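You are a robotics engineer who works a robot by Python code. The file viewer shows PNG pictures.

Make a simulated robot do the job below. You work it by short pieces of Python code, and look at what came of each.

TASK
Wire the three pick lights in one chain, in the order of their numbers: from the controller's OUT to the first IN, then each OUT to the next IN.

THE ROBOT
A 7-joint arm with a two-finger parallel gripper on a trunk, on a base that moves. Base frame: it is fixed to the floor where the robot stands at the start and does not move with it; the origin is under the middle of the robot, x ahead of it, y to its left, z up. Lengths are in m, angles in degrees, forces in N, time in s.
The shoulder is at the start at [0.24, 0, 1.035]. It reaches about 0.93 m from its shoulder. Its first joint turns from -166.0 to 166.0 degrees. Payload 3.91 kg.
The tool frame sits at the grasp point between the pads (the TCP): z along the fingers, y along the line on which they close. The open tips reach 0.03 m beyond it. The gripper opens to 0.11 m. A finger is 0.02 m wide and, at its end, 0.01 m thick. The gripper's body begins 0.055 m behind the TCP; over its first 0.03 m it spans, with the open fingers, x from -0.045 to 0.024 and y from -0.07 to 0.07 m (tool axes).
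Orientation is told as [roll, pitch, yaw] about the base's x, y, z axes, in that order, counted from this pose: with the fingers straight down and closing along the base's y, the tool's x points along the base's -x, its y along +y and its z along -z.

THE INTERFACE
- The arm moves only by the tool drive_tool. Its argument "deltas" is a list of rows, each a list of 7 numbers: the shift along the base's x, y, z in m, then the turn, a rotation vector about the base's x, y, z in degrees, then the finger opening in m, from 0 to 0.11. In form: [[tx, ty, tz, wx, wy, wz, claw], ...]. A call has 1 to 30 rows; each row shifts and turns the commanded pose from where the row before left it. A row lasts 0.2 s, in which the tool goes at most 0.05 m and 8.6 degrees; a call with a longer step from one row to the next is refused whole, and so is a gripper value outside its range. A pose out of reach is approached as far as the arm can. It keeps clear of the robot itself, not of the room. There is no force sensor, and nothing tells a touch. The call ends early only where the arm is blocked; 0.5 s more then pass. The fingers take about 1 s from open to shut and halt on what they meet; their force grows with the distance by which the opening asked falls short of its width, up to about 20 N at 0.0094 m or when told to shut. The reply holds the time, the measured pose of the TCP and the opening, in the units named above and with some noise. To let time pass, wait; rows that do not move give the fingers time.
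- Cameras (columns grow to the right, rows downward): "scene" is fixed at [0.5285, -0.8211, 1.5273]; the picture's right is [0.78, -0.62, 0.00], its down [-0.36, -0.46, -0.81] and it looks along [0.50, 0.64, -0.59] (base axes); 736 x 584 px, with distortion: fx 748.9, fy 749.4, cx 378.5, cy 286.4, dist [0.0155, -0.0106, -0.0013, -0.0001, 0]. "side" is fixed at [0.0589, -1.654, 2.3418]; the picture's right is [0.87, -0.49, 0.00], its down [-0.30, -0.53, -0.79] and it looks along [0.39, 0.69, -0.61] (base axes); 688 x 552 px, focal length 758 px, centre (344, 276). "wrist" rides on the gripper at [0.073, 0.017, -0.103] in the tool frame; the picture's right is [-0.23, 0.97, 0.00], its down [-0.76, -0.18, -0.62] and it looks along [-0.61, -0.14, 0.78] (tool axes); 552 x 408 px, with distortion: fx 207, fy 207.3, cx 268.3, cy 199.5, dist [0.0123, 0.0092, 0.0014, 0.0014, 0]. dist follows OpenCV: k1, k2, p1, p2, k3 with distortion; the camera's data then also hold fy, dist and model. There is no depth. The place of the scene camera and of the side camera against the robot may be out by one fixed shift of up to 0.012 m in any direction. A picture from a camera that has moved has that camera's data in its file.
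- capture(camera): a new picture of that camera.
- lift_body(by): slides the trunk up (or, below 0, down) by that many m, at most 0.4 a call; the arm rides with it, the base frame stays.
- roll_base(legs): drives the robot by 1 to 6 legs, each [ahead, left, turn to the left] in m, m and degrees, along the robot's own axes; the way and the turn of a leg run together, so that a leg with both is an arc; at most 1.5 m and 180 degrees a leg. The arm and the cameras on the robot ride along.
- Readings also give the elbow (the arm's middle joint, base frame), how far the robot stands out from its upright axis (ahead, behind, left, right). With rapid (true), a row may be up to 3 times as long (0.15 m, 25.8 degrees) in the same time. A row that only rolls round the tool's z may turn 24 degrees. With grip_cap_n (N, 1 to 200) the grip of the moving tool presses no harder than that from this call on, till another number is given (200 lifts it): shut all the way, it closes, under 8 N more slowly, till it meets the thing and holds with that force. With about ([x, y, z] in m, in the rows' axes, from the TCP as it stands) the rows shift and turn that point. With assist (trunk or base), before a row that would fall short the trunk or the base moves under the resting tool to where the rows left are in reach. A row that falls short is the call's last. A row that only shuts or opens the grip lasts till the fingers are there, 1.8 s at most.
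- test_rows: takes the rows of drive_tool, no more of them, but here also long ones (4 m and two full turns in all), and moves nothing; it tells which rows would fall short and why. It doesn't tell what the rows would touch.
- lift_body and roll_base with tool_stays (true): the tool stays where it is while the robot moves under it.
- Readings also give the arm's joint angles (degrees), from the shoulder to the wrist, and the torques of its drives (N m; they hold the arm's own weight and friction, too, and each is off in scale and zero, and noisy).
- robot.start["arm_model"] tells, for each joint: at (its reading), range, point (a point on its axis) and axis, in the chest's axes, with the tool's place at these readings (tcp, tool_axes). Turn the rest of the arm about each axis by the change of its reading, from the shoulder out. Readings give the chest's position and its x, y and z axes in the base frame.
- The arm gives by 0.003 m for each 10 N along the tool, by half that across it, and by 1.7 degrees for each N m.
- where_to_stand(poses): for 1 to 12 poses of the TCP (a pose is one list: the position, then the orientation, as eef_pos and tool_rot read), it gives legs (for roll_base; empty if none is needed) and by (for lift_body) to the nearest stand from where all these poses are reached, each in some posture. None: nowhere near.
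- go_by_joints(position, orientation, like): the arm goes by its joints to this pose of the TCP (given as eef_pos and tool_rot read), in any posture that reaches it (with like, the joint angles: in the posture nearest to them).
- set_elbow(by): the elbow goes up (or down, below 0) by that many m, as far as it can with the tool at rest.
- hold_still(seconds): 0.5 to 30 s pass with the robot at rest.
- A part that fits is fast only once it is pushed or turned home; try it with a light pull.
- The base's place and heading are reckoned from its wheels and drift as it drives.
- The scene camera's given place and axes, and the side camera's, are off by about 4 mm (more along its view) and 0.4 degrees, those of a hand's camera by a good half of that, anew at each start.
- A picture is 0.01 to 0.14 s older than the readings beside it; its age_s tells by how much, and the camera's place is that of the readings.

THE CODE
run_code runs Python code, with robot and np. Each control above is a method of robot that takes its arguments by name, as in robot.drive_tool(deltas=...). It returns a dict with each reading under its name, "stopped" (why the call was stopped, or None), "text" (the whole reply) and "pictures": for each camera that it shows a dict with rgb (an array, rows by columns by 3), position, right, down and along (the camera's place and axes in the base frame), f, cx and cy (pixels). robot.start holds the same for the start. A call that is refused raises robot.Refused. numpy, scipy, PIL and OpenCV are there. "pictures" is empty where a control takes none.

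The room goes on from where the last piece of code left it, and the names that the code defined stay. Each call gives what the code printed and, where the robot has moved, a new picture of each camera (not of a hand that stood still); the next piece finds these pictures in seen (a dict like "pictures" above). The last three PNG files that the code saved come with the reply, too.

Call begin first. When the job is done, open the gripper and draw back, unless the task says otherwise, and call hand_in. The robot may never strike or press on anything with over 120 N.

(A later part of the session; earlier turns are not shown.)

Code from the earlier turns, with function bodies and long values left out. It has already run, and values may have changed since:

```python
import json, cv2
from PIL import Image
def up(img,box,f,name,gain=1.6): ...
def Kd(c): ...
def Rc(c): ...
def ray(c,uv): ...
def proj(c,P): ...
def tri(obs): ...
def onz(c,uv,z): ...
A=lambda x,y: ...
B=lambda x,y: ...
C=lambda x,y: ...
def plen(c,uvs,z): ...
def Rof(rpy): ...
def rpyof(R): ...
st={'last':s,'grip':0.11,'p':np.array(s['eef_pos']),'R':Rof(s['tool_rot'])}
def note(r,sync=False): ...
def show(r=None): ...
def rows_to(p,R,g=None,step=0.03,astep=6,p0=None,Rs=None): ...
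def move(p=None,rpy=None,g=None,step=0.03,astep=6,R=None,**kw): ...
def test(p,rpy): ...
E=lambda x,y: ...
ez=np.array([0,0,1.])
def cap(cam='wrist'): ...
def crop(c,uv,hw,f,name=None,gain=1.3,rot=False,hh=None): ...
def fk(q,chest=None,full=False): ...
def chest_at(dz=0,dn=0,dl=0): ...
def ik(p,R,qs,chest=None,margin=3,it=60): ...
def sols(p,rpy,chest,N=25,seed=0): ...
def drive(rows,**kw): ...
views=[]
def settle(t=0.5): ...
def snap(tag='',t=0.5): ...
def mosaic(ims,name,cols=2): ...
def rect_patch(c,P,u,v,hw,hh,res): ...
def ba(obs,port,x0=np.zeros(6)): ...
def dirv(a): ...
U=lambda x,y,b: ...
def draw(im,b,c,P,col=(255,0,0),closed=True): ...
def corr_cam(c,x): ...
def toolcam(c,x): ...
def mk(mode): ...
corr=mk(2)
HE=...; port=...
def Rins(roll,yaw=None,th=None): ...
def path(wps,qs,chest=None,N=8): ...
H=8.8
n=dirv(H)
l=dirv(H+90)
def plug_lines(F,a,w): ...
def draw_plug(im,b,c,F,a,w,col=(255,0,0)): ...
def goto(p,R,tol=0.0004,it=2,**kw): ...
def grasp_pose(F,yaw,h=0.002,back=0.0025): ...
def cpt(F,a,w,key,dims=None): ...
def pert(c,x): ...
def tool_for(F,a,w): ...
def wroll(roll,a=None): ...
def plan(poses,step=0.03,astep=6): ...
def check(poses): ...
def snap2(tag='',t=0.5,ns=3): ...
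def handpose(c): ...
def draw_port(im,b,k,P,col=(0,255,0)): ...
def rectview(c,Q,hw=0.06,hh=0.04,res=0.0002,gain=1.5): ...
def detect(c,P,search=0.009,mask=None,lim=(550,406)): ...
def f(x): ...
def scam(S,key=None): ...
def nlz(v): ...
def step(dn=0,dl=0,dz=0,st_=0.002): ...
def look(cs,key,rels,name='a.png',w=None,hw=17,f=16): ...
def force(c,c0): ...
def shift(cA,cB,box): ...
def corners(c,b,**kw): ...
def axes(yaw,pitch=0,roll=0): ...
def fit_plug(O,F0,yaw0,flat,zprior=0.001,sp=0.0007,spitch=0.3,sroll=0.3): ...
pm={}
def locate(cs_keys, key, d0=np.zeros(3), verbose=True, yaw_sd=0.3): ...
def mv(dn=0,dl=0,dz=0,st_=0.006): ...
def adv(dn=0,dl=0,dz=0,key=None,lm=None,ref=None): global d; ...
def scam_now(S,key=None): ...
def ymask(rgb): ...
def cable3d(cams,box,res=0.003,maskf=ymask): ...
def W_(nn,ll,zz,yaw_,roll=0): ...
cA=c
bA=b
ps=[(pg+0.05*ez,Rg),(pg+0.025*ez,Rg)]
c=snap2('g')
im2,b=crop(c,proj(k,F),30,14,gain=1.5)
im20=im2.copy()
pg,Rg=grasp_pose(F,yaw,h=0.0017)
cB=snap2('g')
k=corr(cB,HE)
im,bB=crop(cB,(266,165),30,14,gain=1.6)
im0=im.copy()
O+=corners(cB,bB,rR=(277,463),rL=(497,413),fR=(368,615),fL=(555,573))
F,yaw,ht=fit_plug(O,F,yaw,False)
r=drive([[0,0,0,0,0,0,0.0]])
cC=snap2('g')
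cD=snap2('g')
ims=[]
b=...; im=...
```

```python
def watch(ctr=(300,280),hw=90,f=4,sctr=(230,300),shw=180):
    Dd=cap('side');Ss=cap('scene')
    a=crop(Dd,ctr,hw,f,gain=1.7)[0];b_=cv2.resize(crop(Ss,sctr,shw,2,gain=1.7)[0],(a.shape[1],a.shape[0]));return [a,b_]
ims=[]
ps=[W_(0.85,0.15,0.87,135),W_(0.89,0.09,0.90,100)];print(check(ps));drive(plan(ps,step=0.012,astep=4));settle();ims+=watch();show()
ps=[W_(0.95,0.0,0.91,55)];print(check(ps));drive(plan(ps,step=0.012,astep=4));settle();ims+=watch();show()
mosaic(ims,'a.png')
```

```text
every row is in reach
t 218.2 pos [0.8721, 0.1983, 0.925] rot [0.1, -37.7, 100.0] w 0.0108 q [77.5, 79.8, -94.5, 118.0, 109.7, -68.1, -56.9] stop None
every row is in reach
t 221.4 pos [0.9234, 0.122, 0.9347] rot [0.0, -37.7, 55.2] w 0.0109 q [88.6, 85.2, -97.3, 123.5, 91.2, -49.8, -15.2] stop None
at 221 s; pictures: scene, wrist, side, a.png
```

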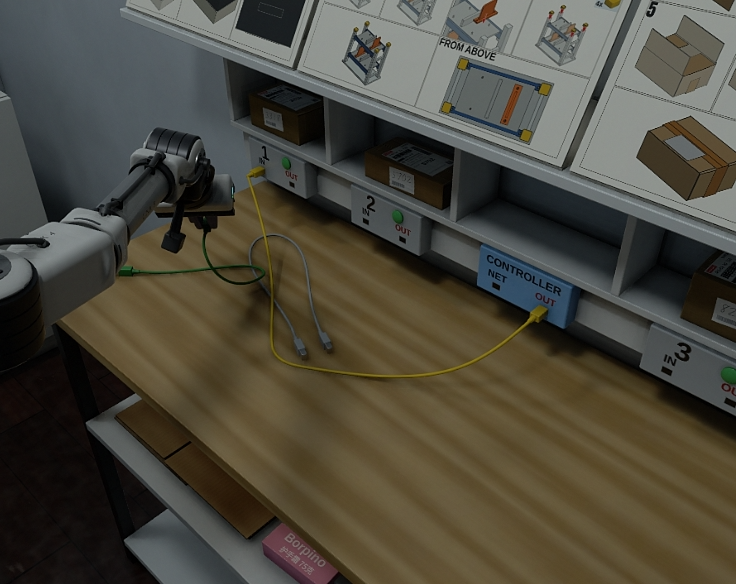

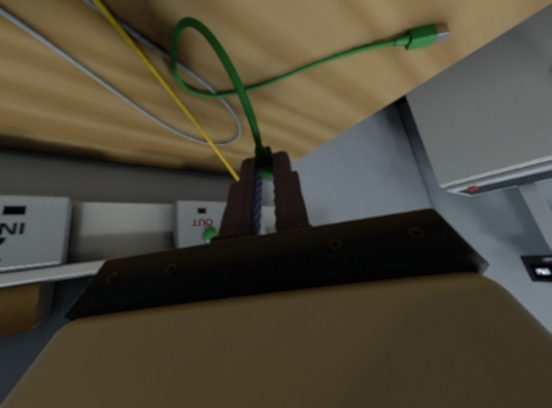

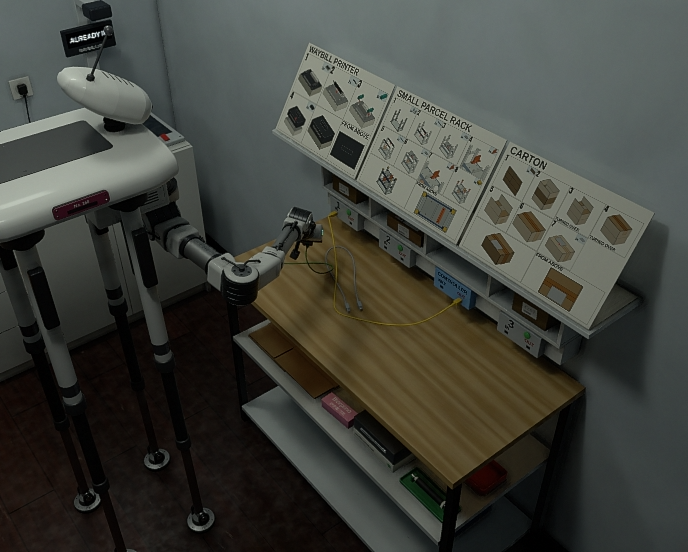

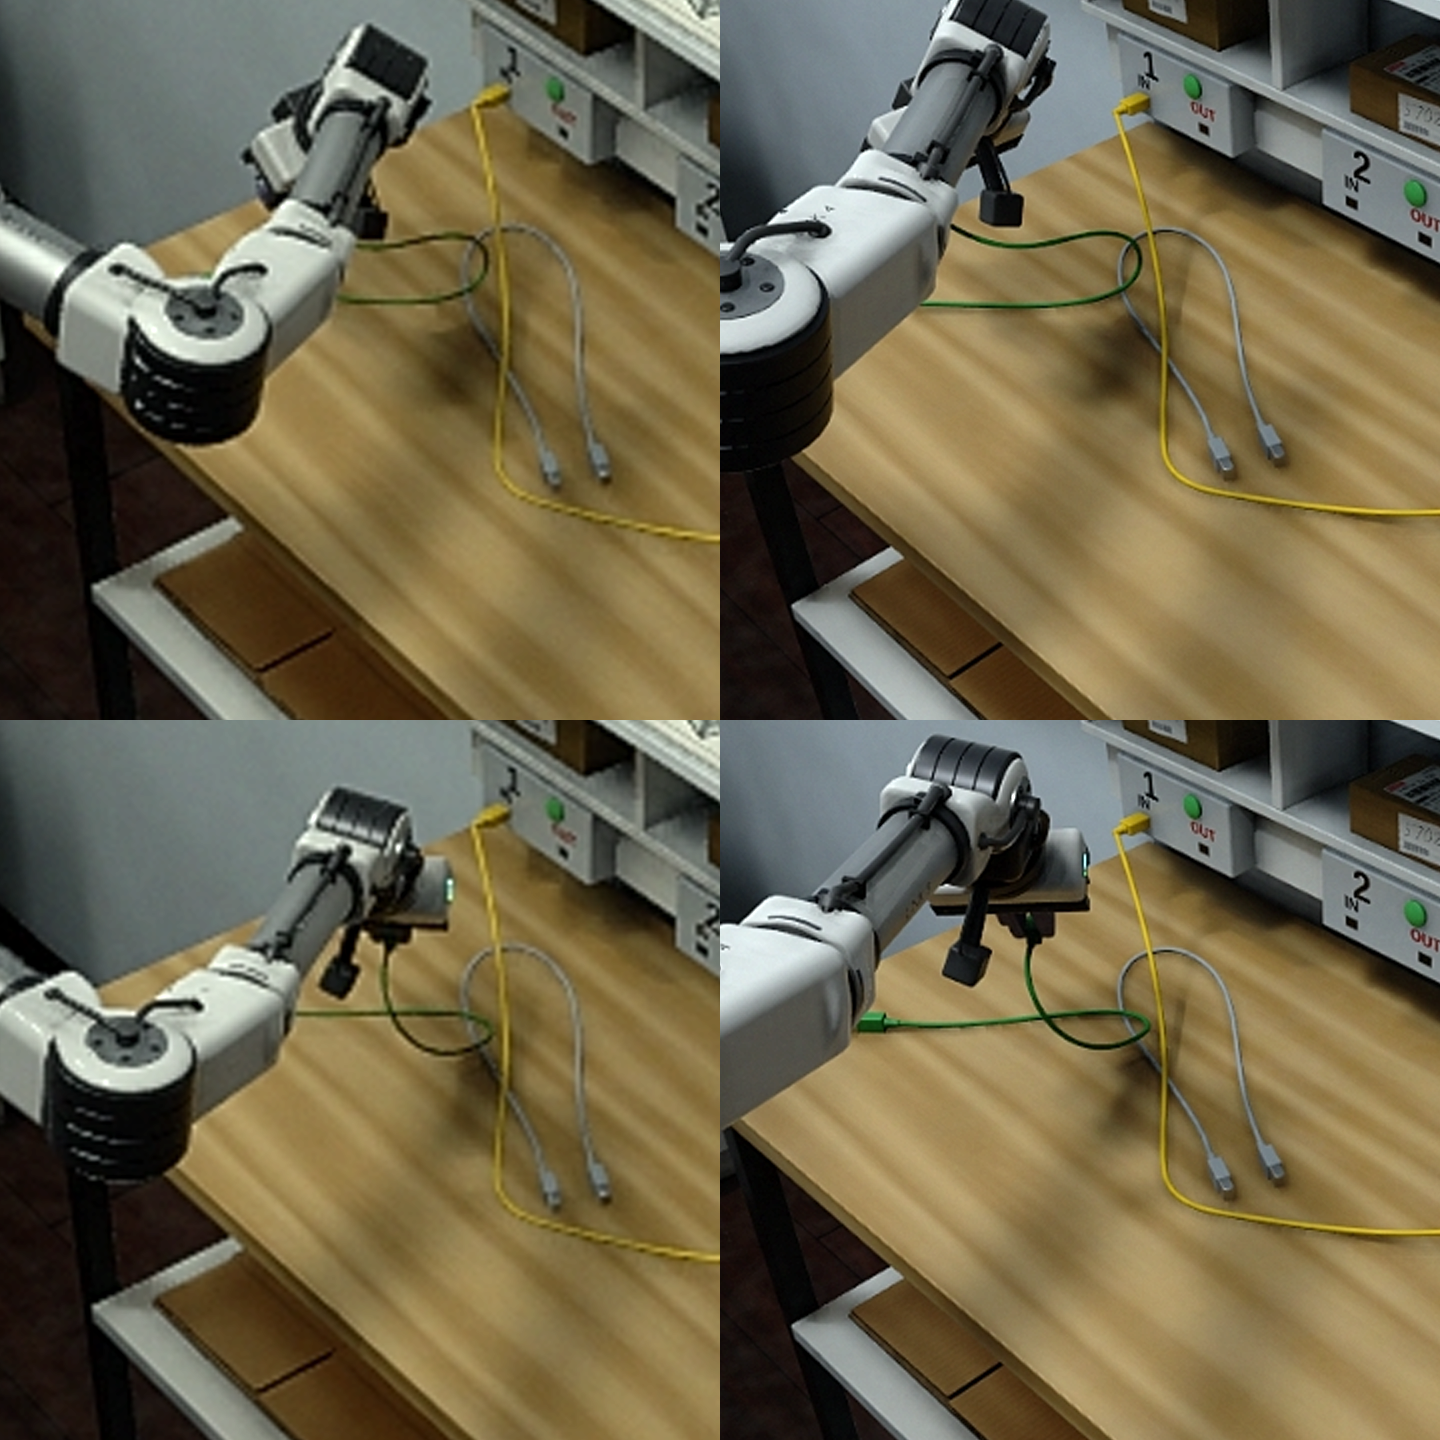

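```python
ims=[]
ps=[W_(0.99,-0.10,0.93,30),W_(1.05,-0.165,0.92,H)];print(check(ps));drive(plan(ps,step=0.012,astep=4));cU=snap2('g');ims+=watch();show()
ps=[W_(1.06,-0.165,0.91,H,-45)];print(check(ps+[W_(1.07,-0.165,0.91,H,-90),W_(1.14,-0.165,0.894,H,-90)]));drive(plan(ps,step=0.012,astep=4));settle();ims+=watch();show()
mosaic(ims,'a.png');Image.fromarray(cU['rgb']).save('b.png')
```

```text
every row is in reach
t 225.6 pos [1.0357, -0.0062, 0.9436] rot [0.1, -38.0, 8.6] w 0.0109 q [84.3, 90.1, -96.0, 110.1, 68.2, -50.8, 33.5] stop None
every row is in reach
t 228.7 pos [1.0426, 0.012, 0.9269] rot [-51.4, -25.7, 37.5] w 0.0109 q [68.0, 96.7, -110.7, 116.0, 29.0, -77.2, 49.1] stop None
at 229 s; pictures: scene, wrist, side, a.png, b.png
```

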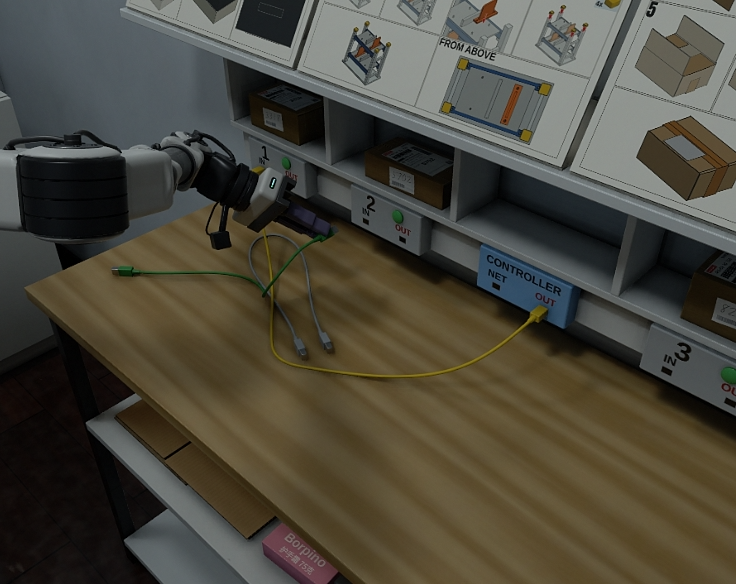

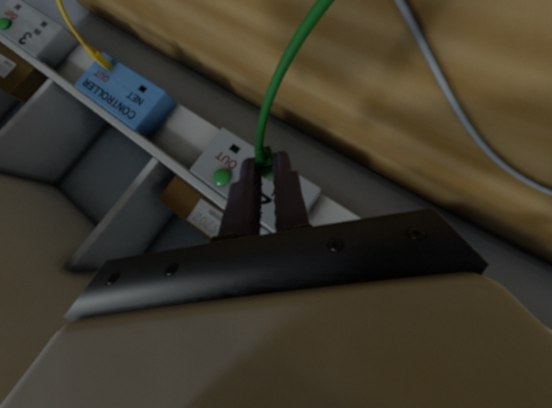

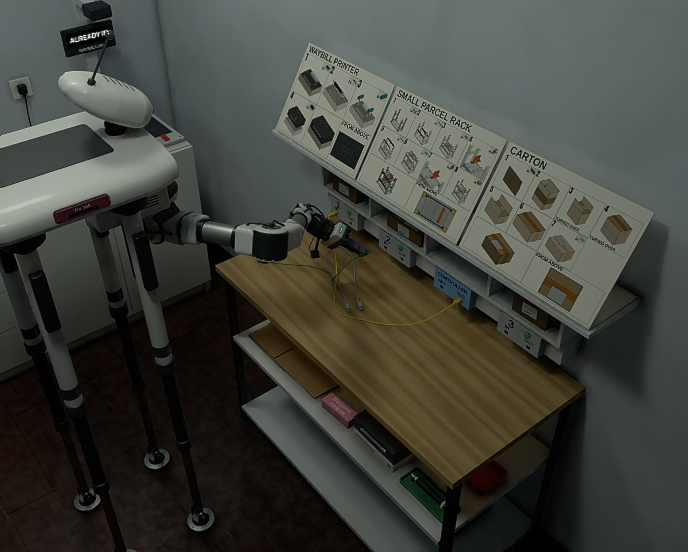

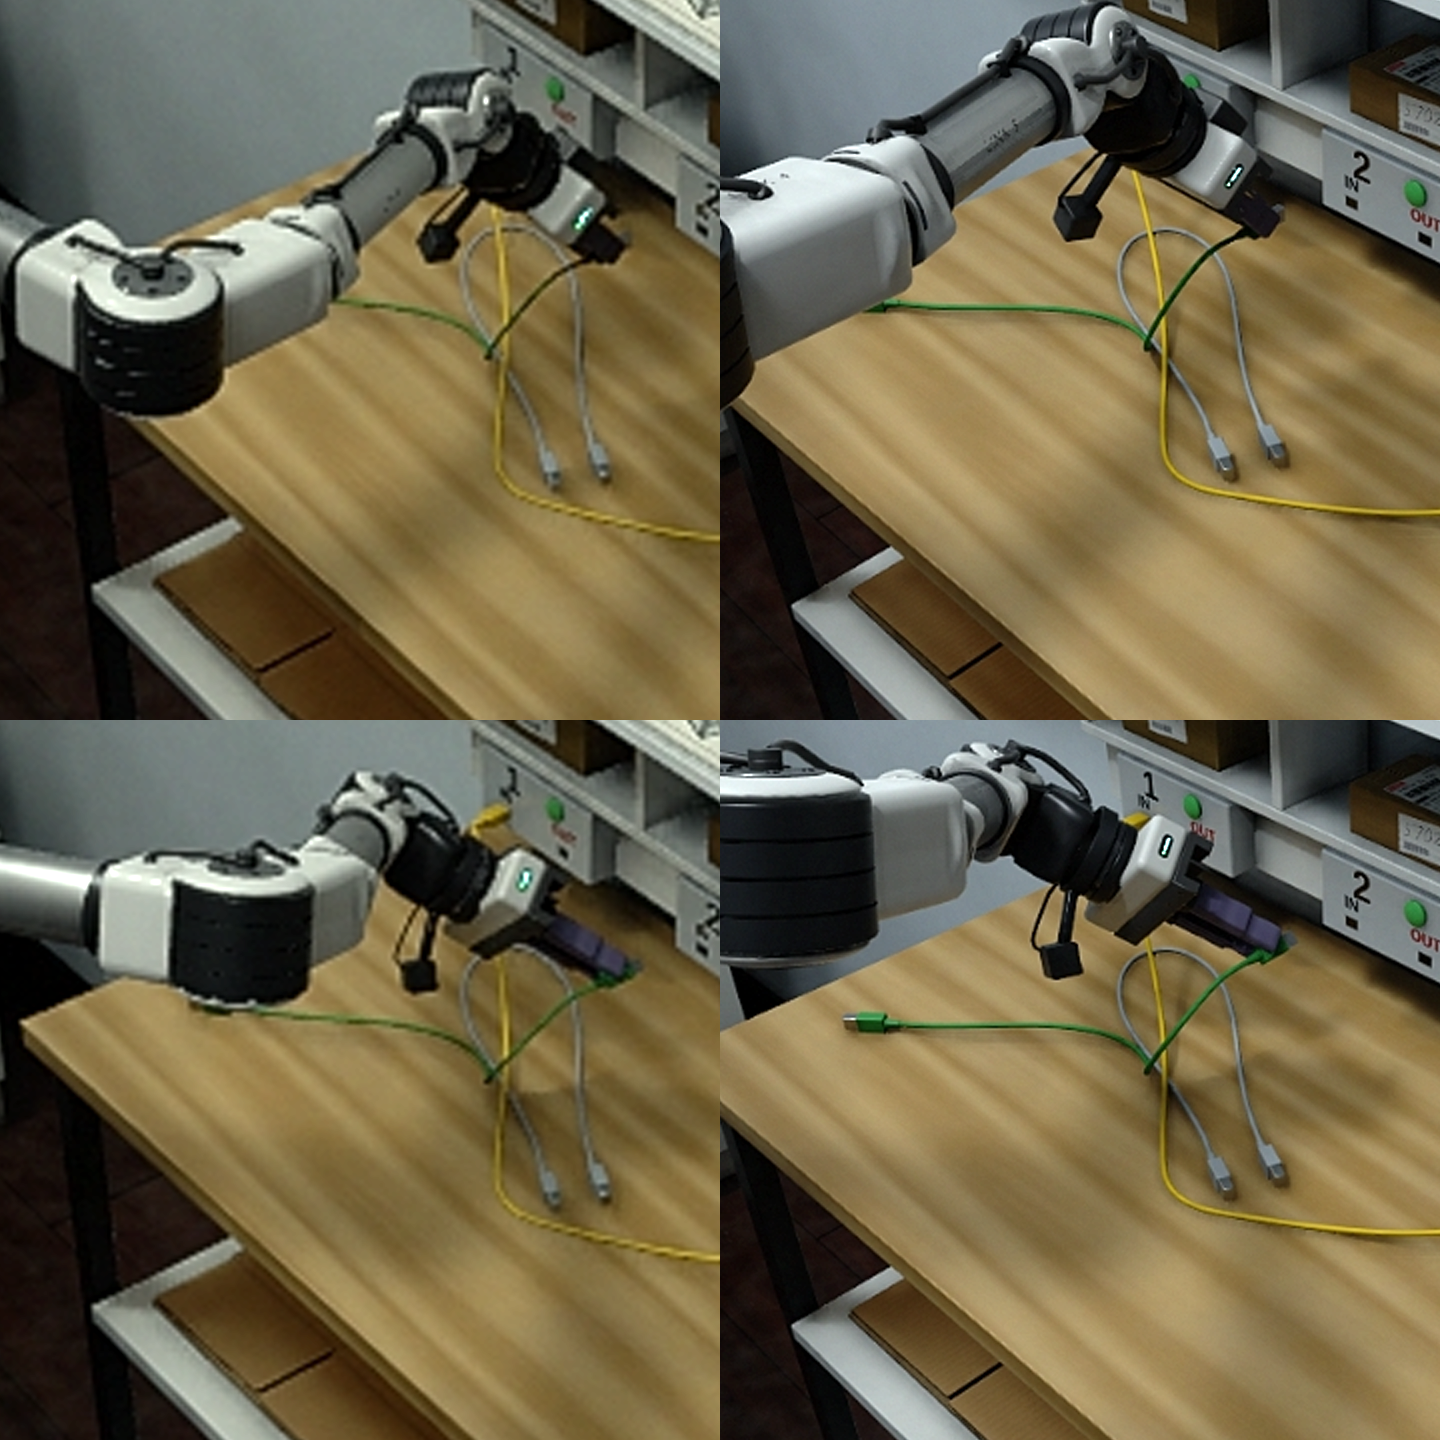

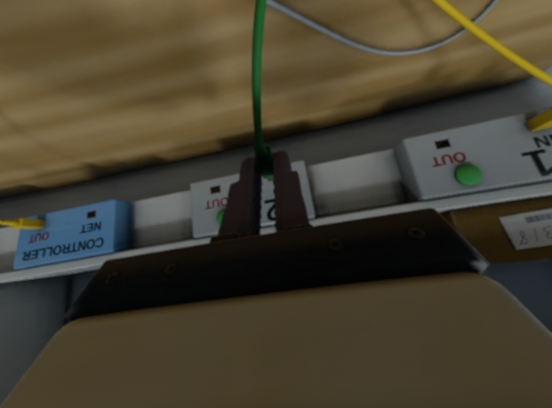

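```python
d,rel=locate([(cU,['1out','2out','net'])],'2in',-0.008*l)
ps=[tool_for(pm['2in']+d-0.07*n+0.025*ez,n,l),tool_for(pm['2in']+d-0.035*n+0.032*ez,n,l)];print(check(ps));drive(plan(ps,step=0.012,astep=4));c=snap2('ins');show();print(st['last']['elbow'])
k=corr(c,HE);im,b=crop(c,(285,150),60,8,gain=1.5);draw_plug(im,b,k,*handpose(c));draw_port(im,b,k,pm['2in']+d);draw_port(im,b,k,pm['2out']+d);Image.fromarray(im).save('a.png')
```

```text
det 0 1out [ 0.75 -1.24  6.26  4.1 ] 0.023
  det 0 2out [ 1.58 -1.01  6.24  4.12] 0.02
  det 0 net [ 2.19 -0.9   6.3   4.2 ] 0.016
shift [-0.7453 -9.1785  1.2182] yaw -0.01796404141759429 rms 0.29160506608628367 plug rel [-87.9183   2.1916  23.6686]
every row is in reach
t 232.9 pos [1.0861, 0.0247, 0.927] rot [-90.0, -0.1, 46.5] w 0.0109 q [45.5, 95.9, -131.2, 100.3, 8.7, -100.9, 42.6] stop None
[0.7742, -0.0505, 1.1678]
at 234 s; pictures: scene, wrist, side, a.png
```

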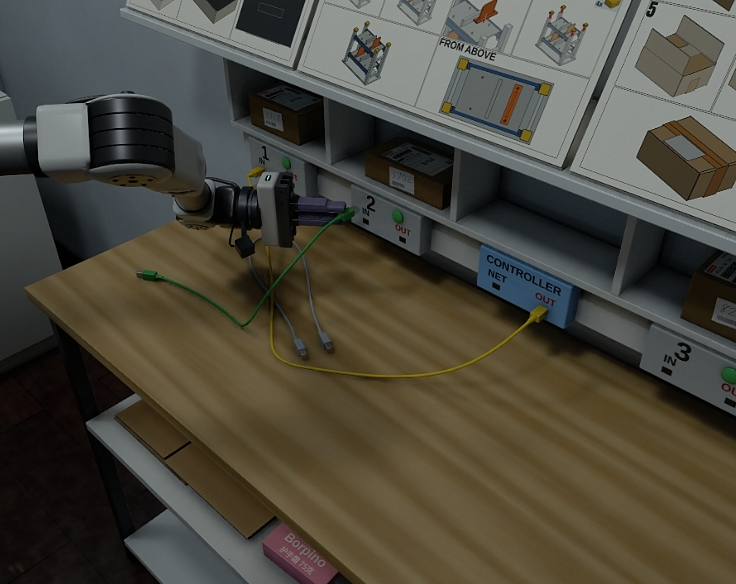

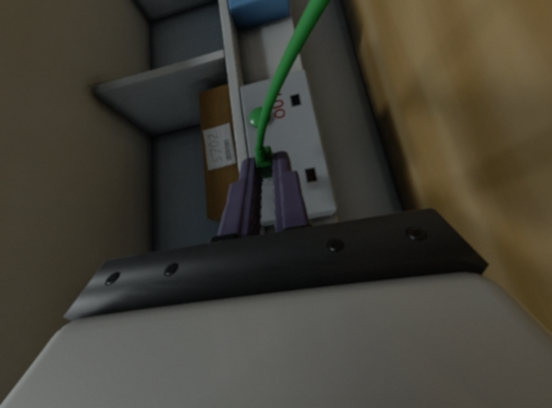

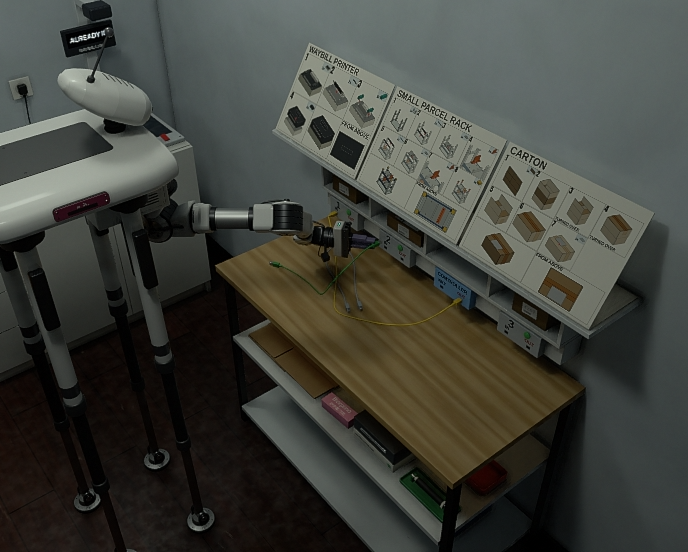

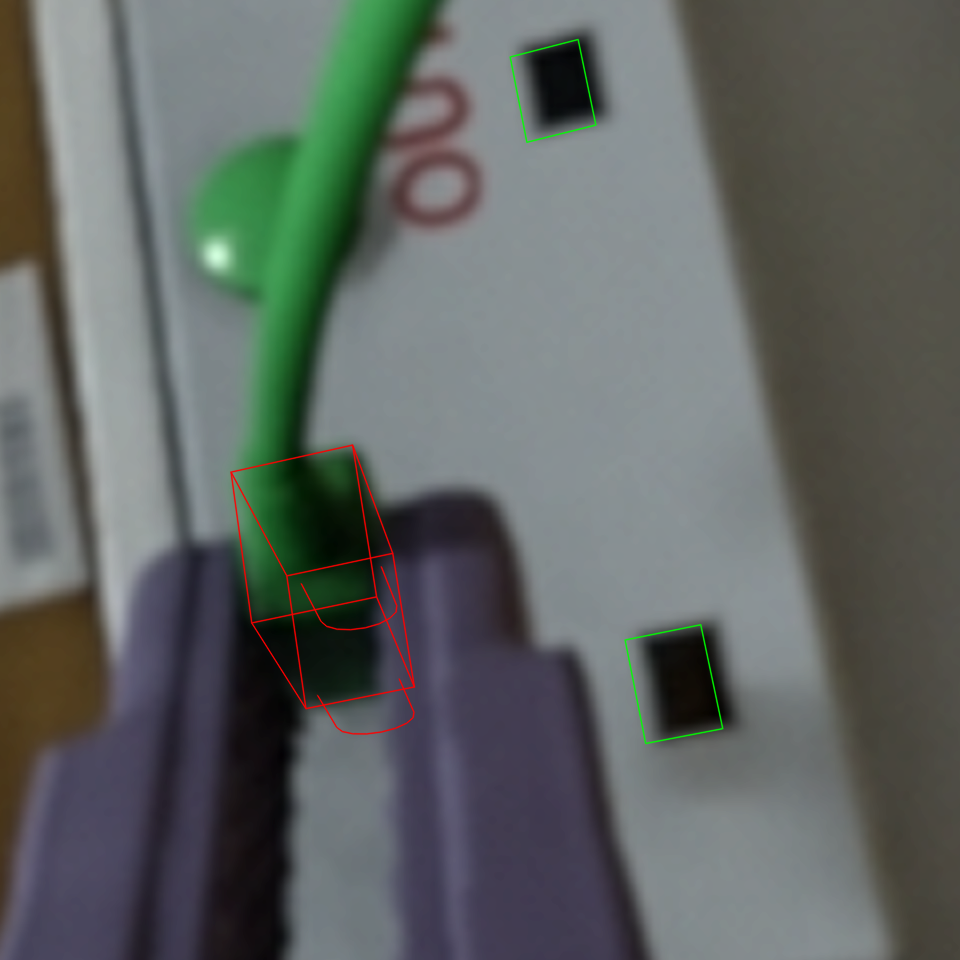

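```python
d1,rel=locate([(cU,['1out','2out','net']),(c,['2in','2out'])],'2in',d,yaw_sd=0.1);d=d1
cref=c
mv(-19-rel[0],-rel[1],-rel[2]);c=snap2('ins');show()
k=corr(c,HE);im,b=crop(c,(272,135),53,8,gain=1.8);draw_plug(im,b,k,*handpose(c));draw_port(im,b,k,pm['2in']+d);draw_port(im,b,k,pm['2out']+d)
ks=scam(c['S'],'2in');im2,bs=crop(c['S'],proj(ks,port['2in']-0.016*n),17,25,gain=1.8);im3=im2.copy();draw_plug(im2,bs,ks,port['2in']-0.019*n,n,l)
mosaic([im[:848,:848],im2[:848,:848]],'a.png');Image.fromarray(im3).save('b.png');print(bs, nlz(handpose(c)[0]-pm['2in']-d))
```

```text
det 0 1out [ 0.07 -0.29  6.24  4.09] 0.023
  det 0 2out [ 0.08 -0.07  6.22  4.11] 0.02
  det 0 net [0.13 0.05 6.28 4.19] 0.016
  det 1 2in [-0.07  1.69  6.37  4.21] 0.04
  det 1 2out [0.85 1.64 6.2  4.26] 0.018
shift [-1.2815 -8.9423  0.3924] yaw -0.02748401203161939 rms 0.5240105584519693 plug rel [-32.521   -0.4973  32.9381]
t 235.9 pos [1.0995, 0.0283, 0.8934] rot [-90.0, -0.1, 46.5] w 0.0109 q [44.2, 89.8, -130.8, 93.7, 4.7, -99.4, 41.4] stop None
(342, 208, 25) [-0.0192  0.0012 -0.0014]
at 236 s; pictures: scene, wrist, side, a.png, b.png
```

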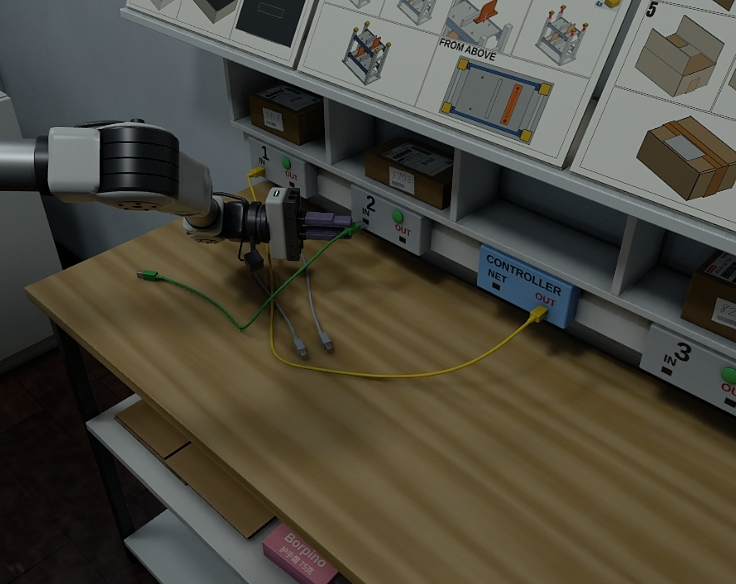

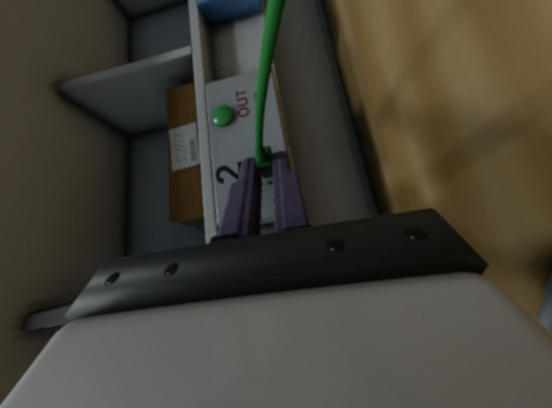

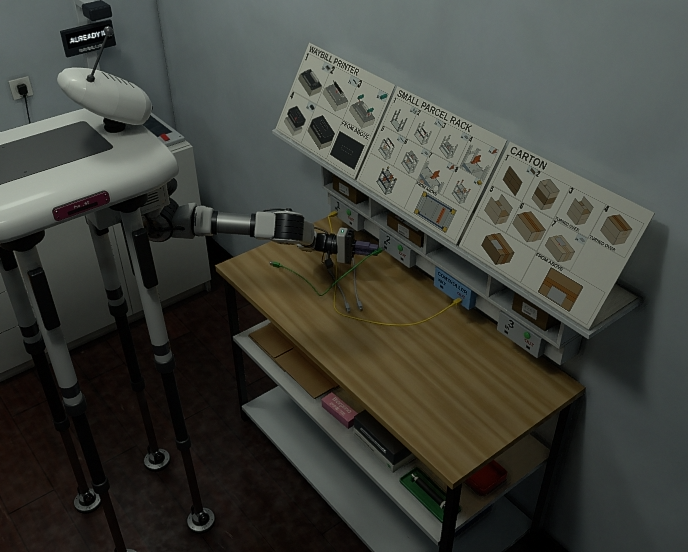

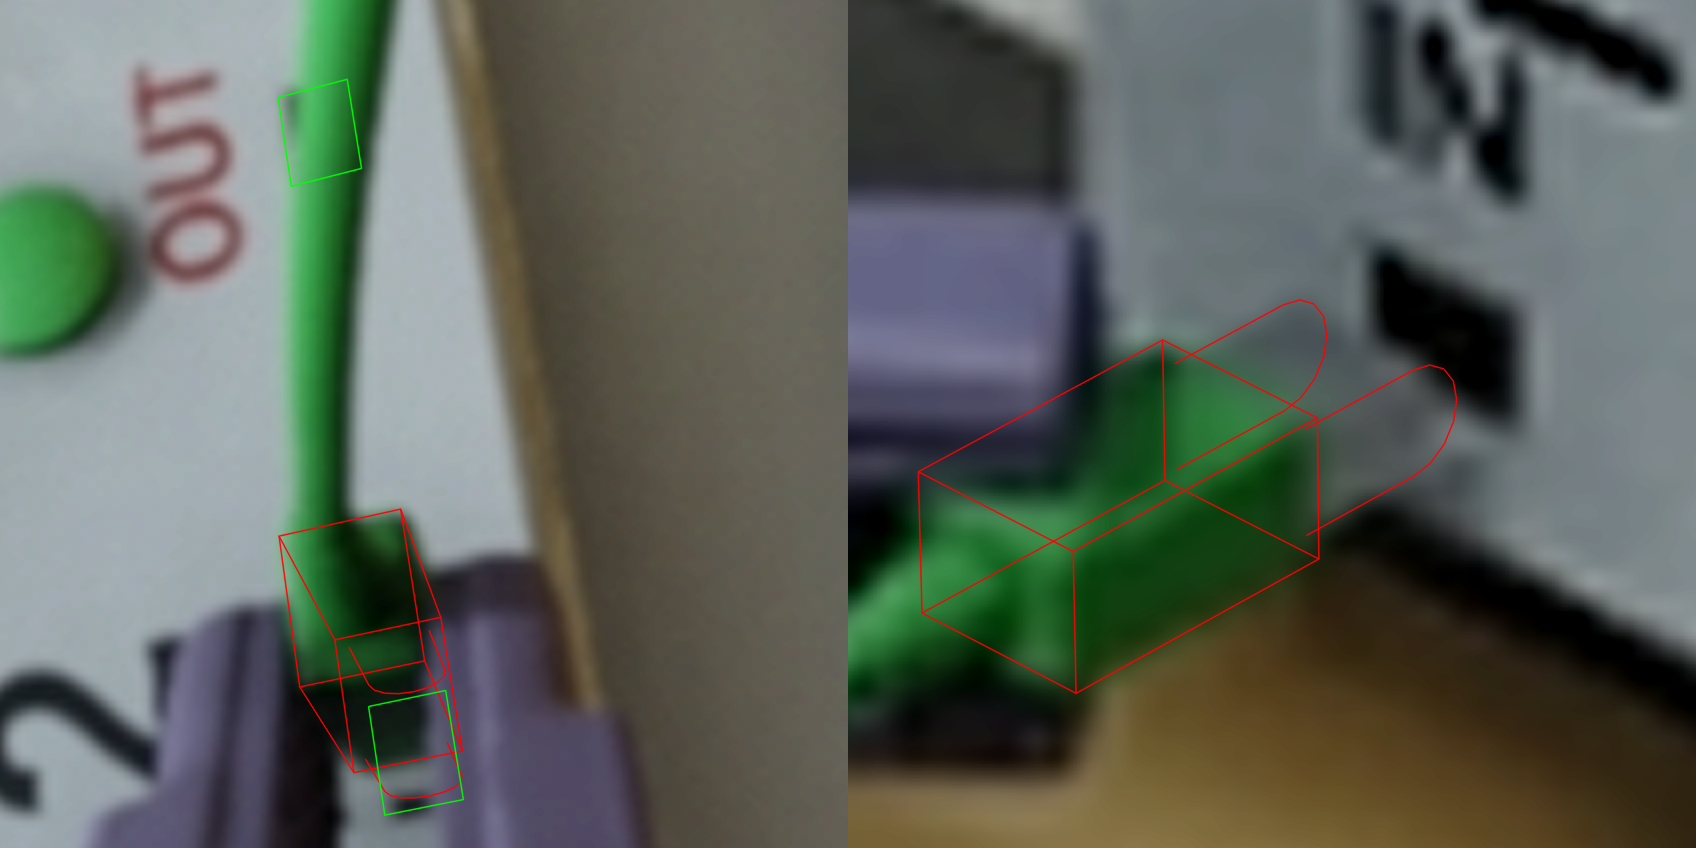

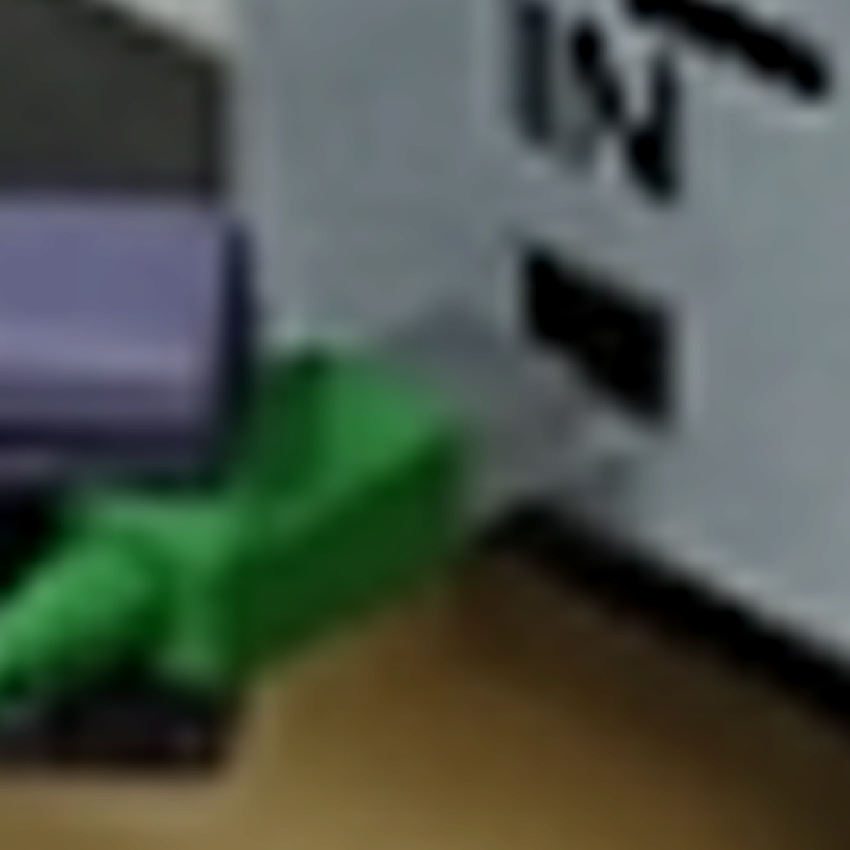

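```python
def textfix(c,key,Pnow,vi,zc=0.0175,hw=0.019,hh=0.0075,show_=None):
    kr=corr(views[vi],HE);Qr=detect(kr,port[key],0.004)['Q']
    a=rect_patch(kr,Qr+zc*ez,-l,-ez,hw,hh,0.0002)[0];b_=rect_patch(corr(c,HE),Pnow+zc*ez,-l,-ez,hw+0.003,hh+0.003,0.0002)[0]
    g=lambda im:cv2.GaussianBlur(im[...,1].astype(np.float32),(0,0),2.5)
    M=np.array([[1,0,15],[0,1,15]],np.float32)
    cc,M=cv2.findTransformECC(g(a),g(b_),M,cv2.MOTION_TRANSLATION,(3,200,1e-6),None,1)
    off=(M[:,2]-15)*0.0002;return -off[0]*l-off[1]*ez,cc
for vi in (0,2,4):
    o_,cc=textfix(c,'2out',pm['2out']+d,vi);print(vi,nlz(o_)*1e3,cc,'plug rel',nlz(handpose(c)[0]-pm['2in']-d-o_)*1e3)
```

```text
0 [ 0.      0.1394 -1.4087] 0.9853259609482338 plug rel [-19.1837   1.0109   0.0299]
2 [ 0.      0.3921 -1.3793] 0.9890811565573717 plug rel [-19.1837   0.7582   0.0004]
4 [ 0.      0.0555 -1.1318] 0.9901705868859259 plug rel [-19.1837   1.0947  -0.247 ]
at 236 s; pictures: none, as the robot has not moved
```

```python
d=d+o_*np.array([0,0,1])
ref=adv(3,-0.4,0,key='2in')
cs=[ref]
for i in range(4):
    x=adv(2,key='2in',ref=ref);cs.append(x)
    o_,cc=textfix(x,'2out',pm['2out']+d,2);print('      text rel',nlz(handpose(x)[0]-pm['2in']-d-o_)*1e3)
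    if x['F'][0]>5: break
look(cs[-3:],'2in',[(-12,0,0),(-10,0,0),(-8,0,0)])
```

```text
step 3 -0.4 0 F [0. 0. 0.] w 0.0109 | meas rel [-17.7014   0.9208  -0.447 ]
step 2 0 0 F [-0.2  0.1  0.2] w 0.0109 | meas rel [-15.0112  -0.001   -0.0121]
      text rel [-15.0112   0.6703  -0.0436]
step 2 0 0 F [-0.2  0.3 -0.1] w 0.0108 | meas rel [-12.1979  -0.1336  -0.747 ]
      text rel [-12.1979  -0.2507   0.066 ]
step 2 0 0 F [ 0.6  0.4 -1.3] w 0.0108 | meas rel [-11.4835  -0.7506   0.5181]
      text rel [-11.4835  -0.2153   0.5005]
step 2 0 0 F [ 2.2  0.6 -0.4] w 0.0108 | meas rel [-10.9147   0.7673  -0.0819]
      text rel [-10.9147   0.85     0.2409]
at 241 s; pictures: scene, wrist, side, a.png
```

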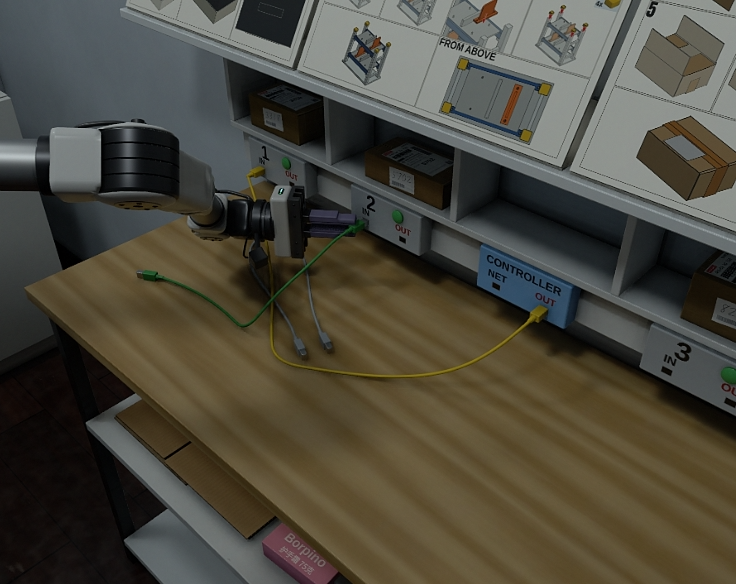

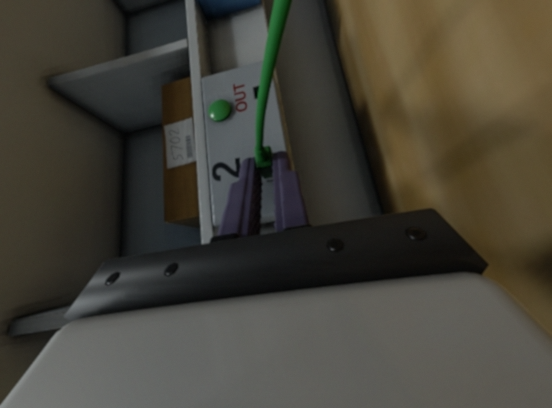

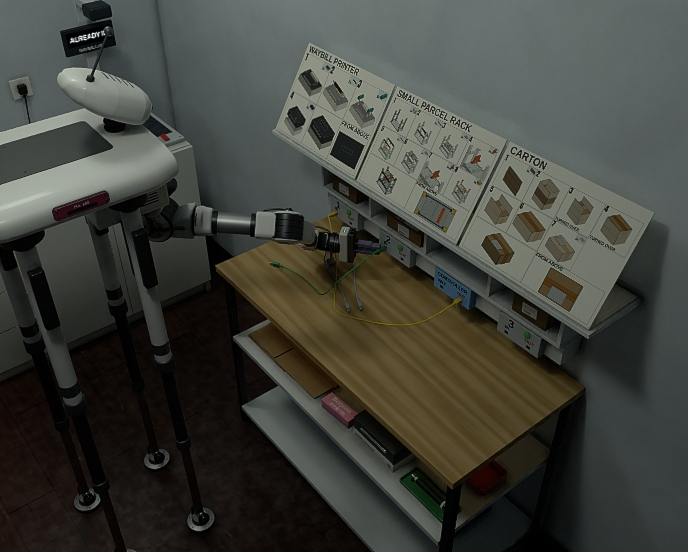

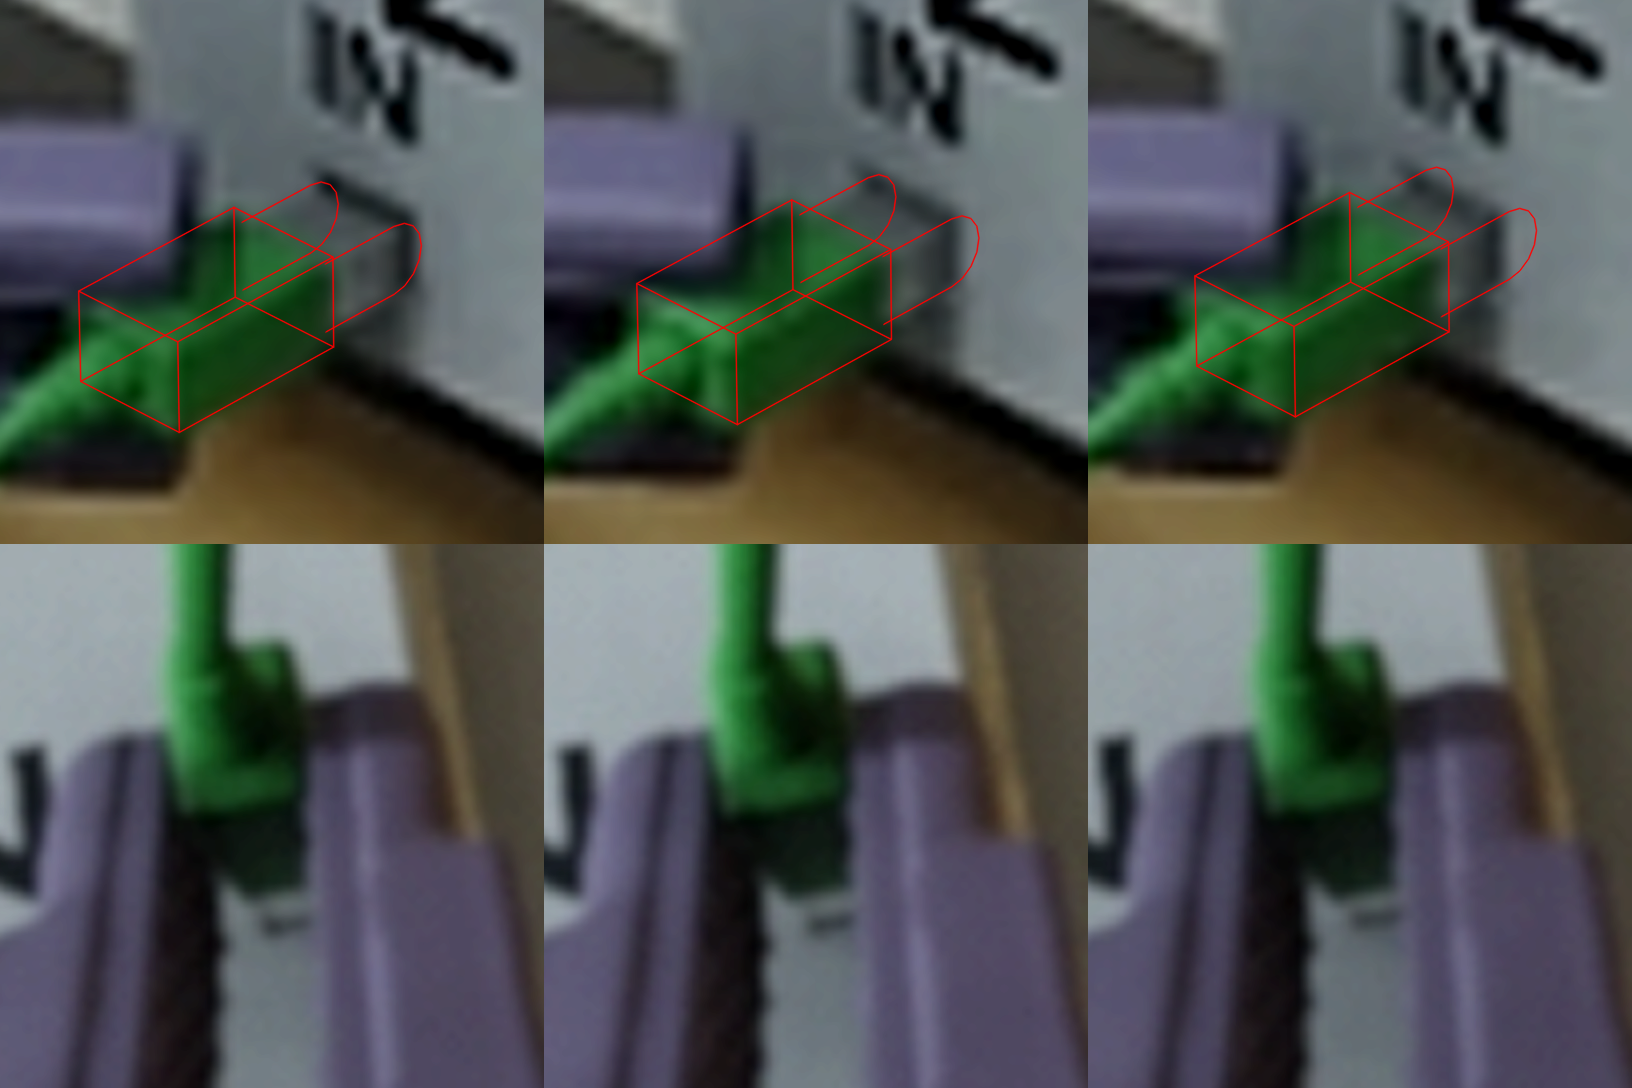

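```python
def push_home(key,ref,first=(0,0)):
    cs=[]
    for i in range(11):
        x=adv(2,*(first if i==0 else (0,0)),key=key,ref=ref);cs.append(x)
        dn=nlz(handpose(x)[0]-pm[key]-d)[0]
        if x['F'][0]>13.5: break
        if x['F'][0]>6.5 and dn<-0.009: print('blocked?');break
    return cs
cs=push_home('2in',ref,(0,0.2))
look(cs[-3:],'2in',[(0,0,0)]*3)
```

```text
step 2 0 0.2 F [ 2.6  0.2 -0.3] w 0.0108 | meas rel [-8.6293  0.2687  1.453 ]
step 2 0 0 F [ 3.3  0.4 -0.2] w 0.0108 | meas rel [-7.0278  0.615   0.353 ]
step 2 0 0 F [6.1 0.6 0.1] w 0.0108 | meas rel [-5.2951  0.0422  1.2045]
step 2 0 0 F [9.  0.5 0.1] w 0.0108 | meas rel [-5.6812  1.0896  1.153 ]
step 2 0 0 F [7.3 0.6 0.1] w 0.0108 | meas rel [-3.1534  0.6091  0.4181]
step 2 0 0 F [8.5 0.4 0.3] w 0.0108 | meas rel [-0.4396  0.493   0.453 ]
step 2 0 0 F [12.2  0.1  0.5] w 0.0108 | meas rel [-0.3585  0.4108  0.4395]
step 2 0 0 F [16.8  0.5  0.9] w 0.0108 | meas rel [-0.3165  0.4938  0.453 ]
at 249 s; pictures: scene, wrist, side, a.png
```

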